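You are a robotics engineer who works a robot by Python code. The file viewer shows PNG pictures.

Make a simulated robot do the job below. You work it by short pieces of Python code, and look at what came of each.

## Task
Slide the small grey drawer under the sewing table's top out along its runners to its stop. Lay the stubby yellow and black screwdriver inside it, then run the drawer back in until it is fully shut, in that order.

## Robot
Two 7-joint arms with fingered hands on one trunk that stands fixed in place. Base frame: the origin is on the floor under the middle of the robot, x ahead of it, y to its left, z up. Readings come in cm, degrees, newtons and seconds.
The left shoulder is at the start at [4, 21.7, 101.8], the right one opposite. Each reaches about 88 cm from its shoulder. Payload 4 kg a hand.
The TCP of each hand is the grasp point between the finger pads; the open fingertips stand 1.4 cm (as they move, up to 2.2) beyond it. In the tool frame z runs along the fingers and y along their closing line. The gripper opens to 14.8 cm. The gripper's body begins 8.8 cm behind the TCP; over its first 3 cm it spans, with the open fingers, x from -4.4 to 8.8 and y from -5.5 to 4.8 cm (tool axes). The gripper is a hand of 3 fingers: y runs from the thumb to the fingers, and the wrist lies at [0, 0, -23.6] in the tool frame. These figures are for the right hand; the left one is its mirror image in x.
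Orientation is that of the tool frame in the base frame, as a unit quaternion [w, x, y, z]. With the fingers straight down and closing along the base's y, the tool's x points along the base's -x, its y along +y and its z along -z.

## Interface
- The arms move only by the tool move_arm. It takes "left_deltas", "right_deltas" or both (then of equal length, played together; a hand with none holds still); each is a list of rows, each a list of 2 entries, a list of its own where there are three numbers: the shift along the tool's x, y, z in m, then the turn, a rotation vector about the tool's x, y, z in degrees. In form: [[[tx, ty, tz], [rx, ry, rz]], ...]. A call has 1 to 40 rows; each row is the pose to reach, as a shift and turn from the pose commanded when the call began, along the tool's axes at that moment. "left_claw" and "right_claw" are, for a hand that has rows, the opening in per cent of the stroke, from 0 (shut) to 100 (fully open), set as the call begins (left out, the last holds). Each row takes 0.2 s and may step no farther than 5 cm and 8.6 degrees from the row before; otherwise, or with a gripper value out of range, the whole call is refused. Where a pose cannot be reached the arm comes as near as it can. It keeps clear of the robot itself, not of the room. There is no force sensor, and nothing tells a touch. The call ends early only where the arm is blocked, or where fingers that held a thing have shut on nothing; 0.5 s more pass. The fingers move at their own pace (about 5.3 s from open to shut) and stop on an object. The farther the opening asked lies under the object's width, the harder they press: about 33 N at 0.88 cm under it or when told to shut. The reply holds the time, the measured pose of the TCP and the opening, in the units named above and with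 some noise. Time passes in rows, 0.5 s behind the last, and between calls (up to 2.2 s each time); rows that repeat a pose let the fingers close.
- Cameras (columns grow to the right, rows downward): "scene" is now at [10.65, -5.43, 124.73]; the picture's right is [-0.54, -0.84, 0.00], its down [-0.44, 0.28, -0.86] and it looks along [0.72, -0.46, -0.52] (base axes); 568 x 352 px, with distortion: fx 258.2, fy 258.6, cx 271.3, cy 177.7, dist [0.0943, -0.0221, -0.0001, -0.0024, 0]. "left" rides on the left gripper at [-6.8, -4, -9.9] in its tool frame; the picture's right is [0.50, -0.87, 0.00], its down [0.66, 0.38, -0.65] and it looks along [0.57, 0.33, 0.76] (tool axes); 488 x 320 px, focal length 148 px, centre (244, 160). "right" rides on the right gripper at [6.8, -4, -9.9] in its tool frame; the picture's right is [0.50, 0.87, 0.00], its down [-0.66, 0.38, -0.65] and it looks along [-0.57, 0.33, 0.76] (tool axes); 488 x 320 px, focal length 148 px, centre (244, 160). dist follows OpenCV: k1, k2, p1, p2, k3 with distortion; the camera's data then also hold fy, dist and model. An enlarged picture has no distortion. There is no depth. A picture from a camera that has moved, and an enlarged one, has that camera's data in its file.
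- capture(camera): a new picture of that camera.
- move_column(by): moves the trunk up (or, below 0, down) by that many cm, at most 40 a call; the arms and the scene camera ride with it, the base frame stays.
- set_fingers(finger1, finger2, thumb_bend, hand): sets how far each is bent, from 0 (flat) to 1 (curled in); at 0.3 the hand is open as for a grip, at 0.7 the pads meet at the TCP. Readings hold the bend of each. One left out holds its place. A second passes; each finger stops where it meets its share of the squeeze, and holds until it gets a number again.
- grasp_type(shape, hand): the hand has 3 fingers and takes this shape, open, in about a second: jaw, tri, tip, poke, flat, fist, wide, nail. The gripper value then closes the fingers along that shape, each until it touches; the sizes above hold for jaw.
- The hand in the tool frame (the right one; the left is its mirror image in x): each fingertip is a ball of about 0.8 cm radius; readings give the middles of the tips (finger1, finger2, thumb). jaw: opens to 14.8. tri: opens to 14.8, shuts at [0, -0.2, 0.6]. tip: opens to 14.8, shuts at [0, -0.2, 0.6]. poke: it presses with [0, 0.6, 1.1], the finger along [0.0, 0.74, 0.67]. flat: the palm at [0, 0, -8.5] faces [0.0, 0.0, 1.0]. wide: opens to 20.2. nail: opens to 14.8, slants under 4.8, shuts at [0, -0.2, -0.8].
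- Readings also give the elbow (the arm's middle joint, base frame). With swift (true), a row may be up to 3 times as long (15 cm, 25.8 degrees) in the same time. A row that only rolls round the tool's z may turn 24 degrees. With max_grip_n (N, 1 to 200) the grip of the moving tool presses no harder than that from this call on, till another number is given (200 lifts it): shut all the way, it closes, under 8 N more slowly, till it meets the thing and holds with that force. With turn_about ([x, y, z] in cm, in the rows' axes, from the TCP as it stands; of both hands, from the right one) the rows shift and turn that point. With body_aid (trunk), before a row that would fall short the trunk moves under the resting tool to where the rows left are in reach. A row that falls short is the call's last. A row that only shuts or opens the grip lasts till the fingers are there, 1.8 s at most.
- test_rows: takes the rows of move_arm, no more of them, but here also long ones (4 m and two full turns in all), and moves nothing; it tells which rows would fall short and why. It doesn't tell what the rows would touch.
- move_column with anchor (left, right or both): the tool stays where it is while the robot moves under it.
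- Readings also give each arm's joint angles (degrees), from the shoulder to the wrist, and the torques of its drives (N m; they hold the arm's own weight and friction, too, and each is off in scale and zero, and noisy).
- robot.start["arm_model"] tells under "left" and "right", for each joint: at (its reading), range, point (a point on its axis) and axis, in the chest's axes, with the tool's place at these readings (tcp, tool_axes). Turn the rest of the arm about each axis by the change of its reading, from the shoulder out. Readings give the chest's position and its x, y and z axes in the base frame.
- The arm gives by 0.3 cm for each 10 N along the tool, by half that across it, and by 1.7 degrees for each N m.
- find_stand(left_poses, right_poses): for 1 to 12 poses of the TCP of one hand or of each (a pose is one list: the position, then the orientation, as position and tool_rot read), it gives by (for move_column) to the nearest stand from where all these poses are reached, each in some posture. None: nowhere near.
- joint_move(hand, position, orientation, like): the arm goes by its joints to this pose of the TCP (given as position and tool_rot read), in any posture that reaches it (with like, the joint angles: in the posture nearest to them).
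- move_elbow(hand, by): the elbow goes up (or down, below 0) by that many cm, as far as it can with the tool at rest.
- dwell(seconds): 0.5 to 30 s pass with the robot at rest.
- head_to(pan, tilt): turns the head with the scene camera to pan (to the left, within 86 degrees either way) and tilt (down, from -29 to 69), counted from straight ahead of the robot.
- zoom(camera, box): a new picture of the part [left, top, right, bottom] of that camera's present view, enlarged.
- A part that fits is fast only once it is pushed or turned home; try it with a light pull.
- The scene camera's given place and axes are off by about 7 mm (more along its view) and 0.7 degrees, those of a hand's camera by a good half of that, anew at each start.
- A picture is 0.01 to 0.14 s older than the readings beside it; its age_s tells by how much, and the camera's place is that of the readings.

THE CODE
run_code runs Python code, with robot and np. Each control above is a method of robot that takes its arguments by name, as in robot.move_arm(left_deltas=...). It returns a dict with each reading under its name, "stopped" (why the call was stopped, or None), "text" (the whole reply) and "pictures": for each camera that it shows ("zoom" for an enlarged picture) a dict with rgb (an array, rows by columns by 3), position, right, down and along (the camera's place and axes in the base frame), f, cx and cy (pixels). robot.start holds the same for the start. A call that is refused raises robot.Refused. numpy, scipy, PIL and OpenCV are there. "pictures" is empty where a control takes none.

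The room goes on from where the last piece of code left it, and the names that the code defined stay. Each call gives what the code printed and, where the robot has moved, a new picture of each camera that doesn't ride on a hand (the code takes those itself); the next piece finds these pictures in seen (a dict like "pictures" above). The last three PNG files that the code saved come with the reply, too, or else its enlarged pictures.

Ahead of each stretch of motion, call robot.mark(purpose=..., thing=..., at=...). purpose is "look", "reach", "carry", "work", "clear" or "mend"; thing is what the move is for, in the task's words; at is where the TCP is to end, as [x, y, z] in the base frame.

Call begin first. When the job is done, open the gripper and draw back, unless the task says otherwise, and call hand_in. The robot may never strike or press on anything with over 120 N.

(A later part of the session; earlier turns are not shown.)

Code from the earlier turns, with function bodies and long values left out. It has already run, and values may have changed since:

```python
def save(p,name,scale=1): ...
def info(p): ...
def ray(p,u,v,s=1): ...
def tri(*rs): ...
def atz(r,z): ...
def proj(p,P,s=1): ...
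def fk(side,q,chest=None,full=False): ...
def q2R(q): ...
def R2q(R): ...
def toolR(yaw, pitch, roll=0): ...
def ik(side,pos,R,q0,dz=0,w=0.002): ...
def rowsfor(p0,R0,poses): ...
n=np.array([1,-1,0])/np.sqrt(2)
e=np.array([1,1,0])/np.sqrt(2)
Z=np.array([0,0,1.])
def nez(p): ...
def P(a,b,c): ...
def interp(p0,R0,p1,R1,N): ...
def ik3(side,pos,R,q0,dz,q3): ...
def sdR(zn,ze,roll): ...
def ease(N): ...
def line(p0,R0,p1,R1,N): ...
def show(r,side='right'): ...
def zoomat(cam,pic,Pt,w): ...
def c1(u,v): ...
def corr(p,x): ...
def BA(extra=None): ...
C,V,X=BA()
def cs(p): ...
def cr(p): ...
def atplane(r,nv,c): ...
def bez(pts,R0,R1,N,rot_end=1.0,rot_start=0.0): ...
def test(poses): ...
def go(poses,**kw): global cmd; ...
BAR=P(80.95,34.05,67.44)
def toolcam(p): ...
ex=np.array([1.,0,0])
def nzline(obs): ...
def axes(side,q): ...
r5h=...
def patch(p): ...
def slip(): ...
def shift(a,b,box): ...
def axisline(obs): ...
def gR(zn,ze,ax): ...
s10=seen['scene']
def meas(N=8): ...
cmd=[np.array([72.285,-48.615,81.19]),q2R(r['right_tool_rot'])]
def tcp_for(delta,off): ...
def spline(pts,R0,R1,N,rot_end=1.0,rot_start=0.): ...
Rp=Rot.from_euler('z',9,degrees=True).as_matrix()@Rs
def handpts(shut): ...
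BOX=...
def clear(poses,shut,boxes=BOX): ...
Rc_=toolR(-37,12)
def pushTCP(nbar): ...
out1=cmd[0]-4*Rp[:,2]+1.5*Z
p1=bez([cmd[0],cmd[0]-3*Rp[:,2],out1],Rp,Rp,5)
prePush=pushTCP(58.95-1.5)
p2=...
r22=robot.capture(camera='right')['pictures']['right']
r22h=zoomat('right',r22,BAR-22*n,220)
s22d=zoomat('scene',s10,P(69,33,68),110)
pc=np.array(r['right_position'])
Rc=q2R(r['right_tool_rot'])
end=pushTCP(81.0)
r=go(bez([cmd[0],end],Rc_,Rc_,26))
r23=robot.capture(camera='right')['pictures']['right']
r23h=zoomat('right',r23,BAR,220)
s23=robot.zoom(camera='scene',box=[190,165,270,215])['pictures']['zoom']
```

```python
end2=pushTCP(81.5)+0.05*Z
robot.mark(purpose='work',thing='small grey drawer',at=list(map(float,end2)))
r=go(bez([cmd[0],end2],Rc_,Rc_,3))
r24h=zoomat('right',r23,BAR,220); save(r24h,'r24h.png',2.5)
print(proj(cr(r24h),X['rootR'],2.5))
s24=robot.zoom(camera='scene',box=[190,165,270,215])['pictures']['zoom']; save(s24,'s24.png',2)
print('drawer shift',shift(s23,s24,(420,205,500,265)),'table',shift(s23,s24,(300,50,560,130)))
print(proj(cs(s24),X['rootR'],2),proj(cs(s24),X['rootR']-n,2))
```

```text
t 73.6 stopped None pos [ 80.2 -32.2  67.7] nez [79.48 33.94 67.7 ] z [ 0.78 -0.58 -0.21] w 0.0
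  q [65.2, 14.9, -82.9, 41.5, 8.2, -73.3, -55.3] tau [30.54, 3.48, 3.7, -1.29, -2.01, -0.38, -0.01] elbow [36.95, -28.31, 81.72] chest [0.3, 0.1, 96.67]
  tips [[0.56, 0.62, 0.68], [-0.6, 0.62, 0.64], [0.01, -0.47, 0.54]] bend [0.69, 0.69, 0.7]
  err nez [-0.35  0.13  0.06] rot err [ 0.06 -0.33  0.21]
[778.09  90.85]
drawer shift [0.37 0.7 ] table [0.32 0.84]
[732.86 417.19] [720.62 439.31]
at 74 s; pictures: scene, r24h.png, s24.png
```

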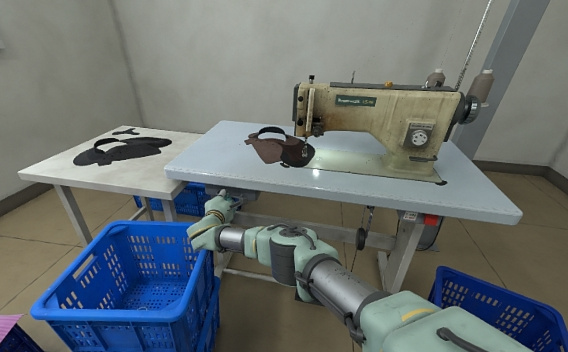

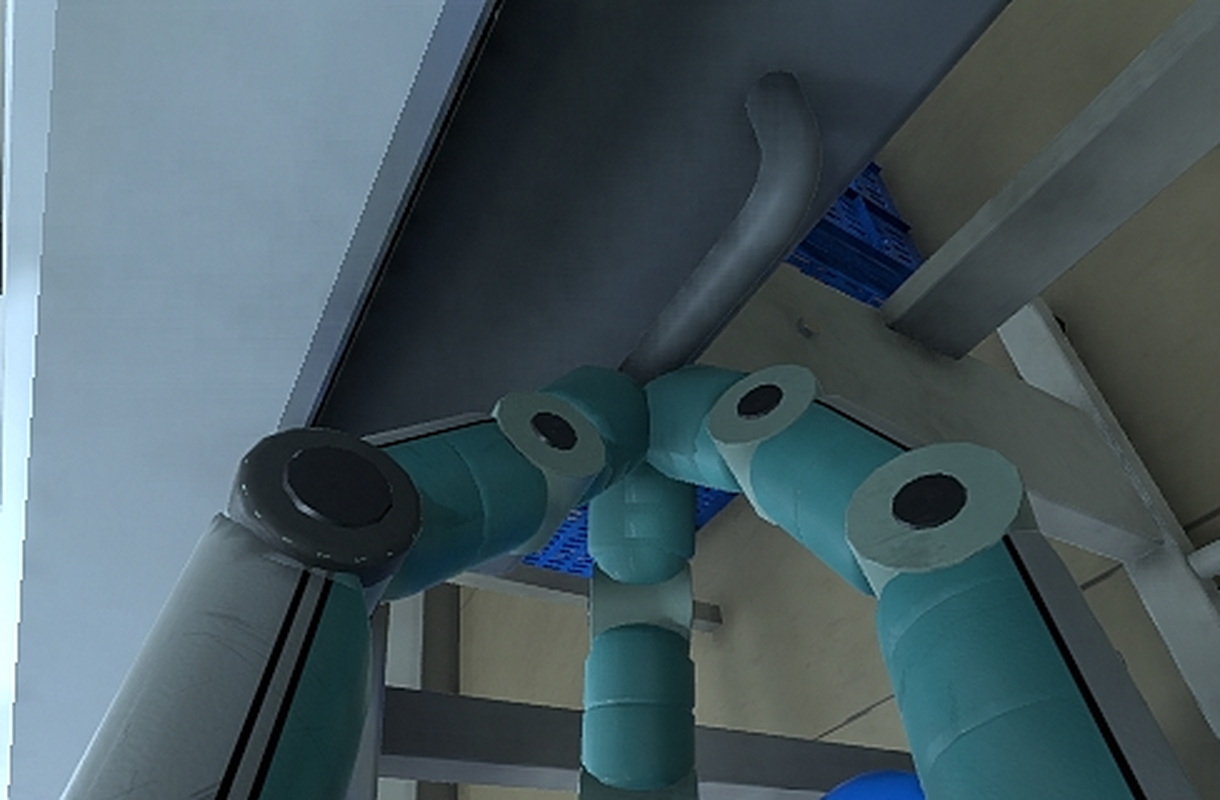

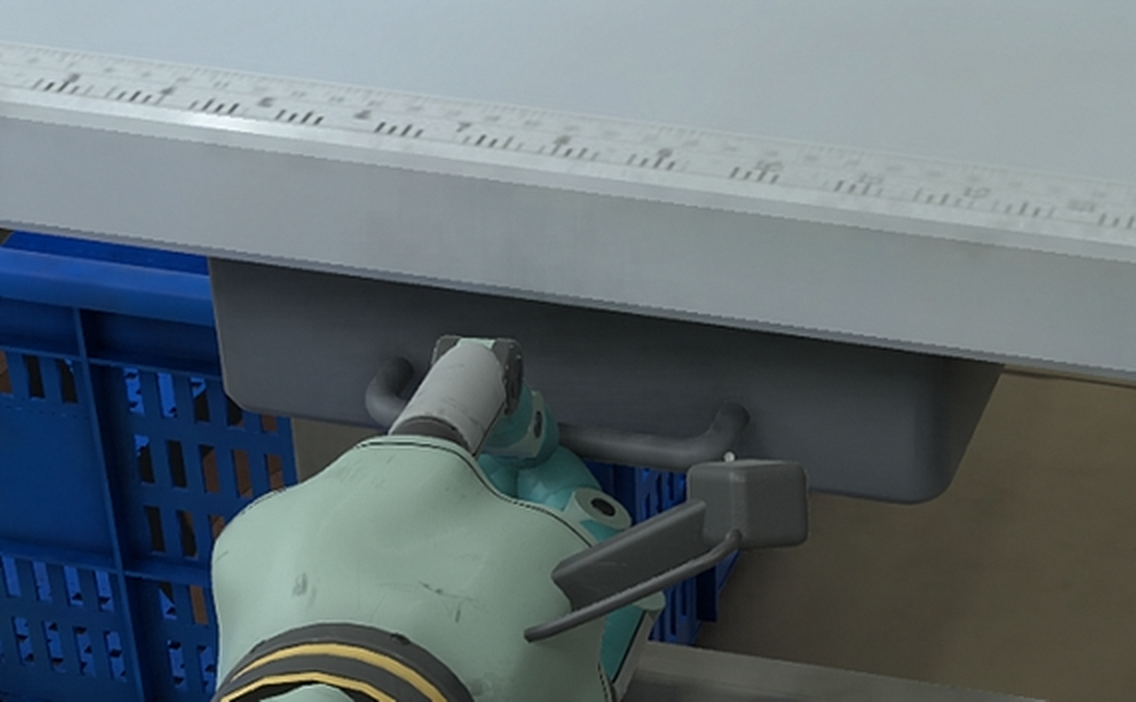

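```python
fin=P(63,31.5,73)
robot.mark(purpose='clear',thing='small grey drawer',at=list(map(float,fin)))
r=go(bez([cmd[0],cmd[0]-4*n],Rc_,Rc_,4))
r=go(bez([cmd[0],cmd[0]-7*n,fin],Rc_,toolR(-30,18),14),right_claw=100)
s25=robot.zoom(camera='scene',box=[190,165,270,215])['pictures']['zoom']; save(s25,'s25.png',2)
print('drawer shift',shift(s24,s25,(420,205,500,265)),'table',shift(s24,s25,(300,50,560,130)))
print(proj(cs(s25),X['rootR'],2),proj(cs(s25),X['rootL'],2))
s26=robot.capture(camera='scene')['pictures']['scene']; save(s26,'s26.png',2.2)
```

```text
t 75.0 stopped None pos [ 77.61 -29.79  67.74] nez [75.94 33.81 67.74] z [ 0.78 -0.59 -0.21] w 0.0
  q [62.2, 17.6, -79.5, 54.4, 9.9, -85.3, -53.8] tau [24.14, 0.31, 3.98, 0.81, -1.19, -0.23, 0.03] elbow [35.86, -29.88, 80.59] chest [0.5, 0.07, 96.74]
  tips [[0.32, 0.44, 0.71], [-0.78, 0.4, 0.72], [-0.05, -0.44, 0.51]] bend [0.7, 0.7, 0.7]
  err nez [ 0.11 -0.    0.1 ] rot err [ 0.16 -0.09  0.27]
t 78.1 stopped None pos [ 66.86 -22.44  72.97] nez [63.14 31.41 72.97] z [ 0.82 -0.48 -0.3 ] w 14.83
  q [54.3, 25.4, -67.6, 97.7, 25.4, -118.1, -57.2] tau [20.32, 0.84, 5.11, 1.84, -1.0, -0.23, -0.06] elbow [32.32, -34.86, 77.99] chest [0.47, 0.07, 96.79]
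  tips [[7.04, 4.18, 0.69], [-7.08, 4.07, 0.6], [0.0, -8.23, 0.6]] bend [0.3, 0.3, 0.3]
  err nez [ 0.14 -0.09 -0.03] rot err [ 0.28  0.28 -0.06]
drawer shift [-0.7   0.12] table [-1.04  0.28]
[730.68 417.99] [394.7  372.39]
at 78 s; pictures: scene, s25.png, s26.png
```

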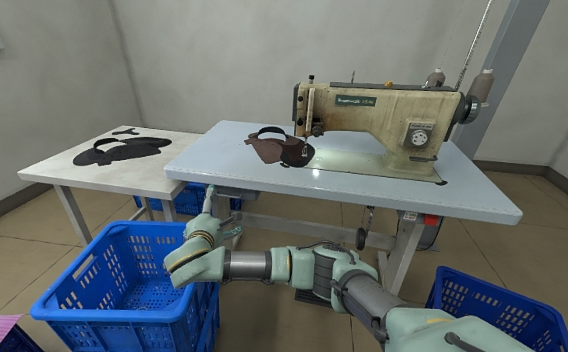

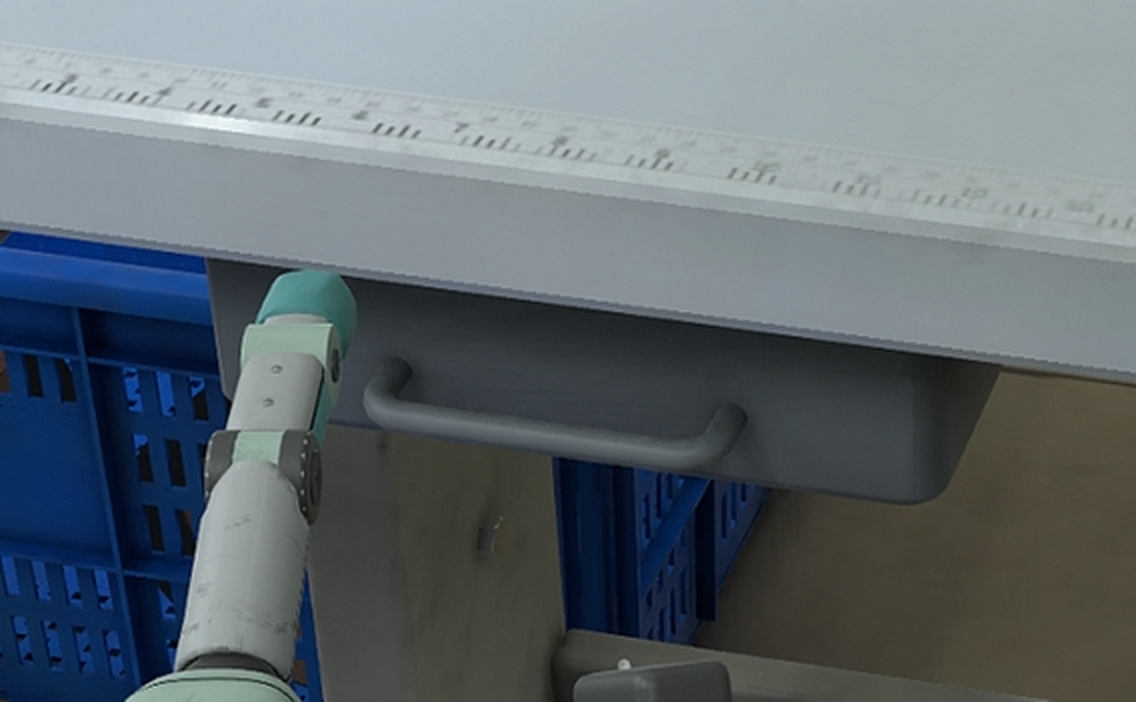

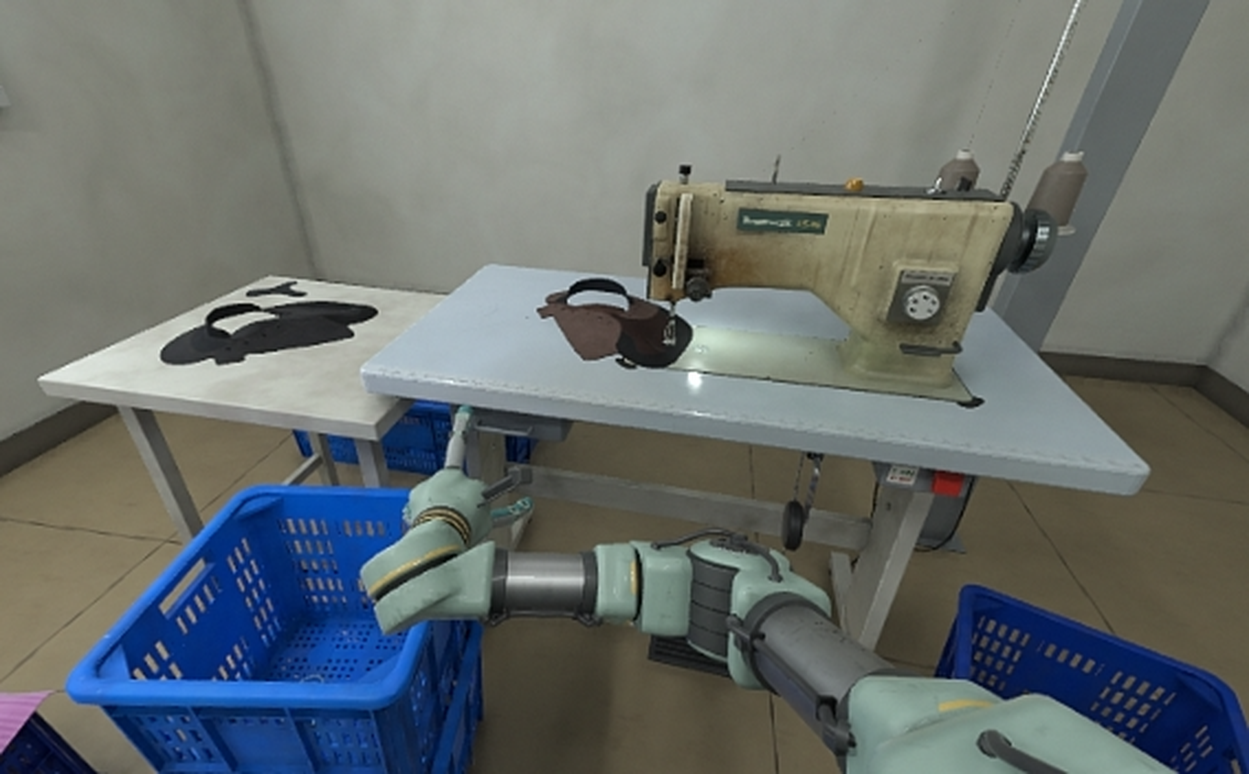

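Request:
hand_in()

```text
Handed in.
```

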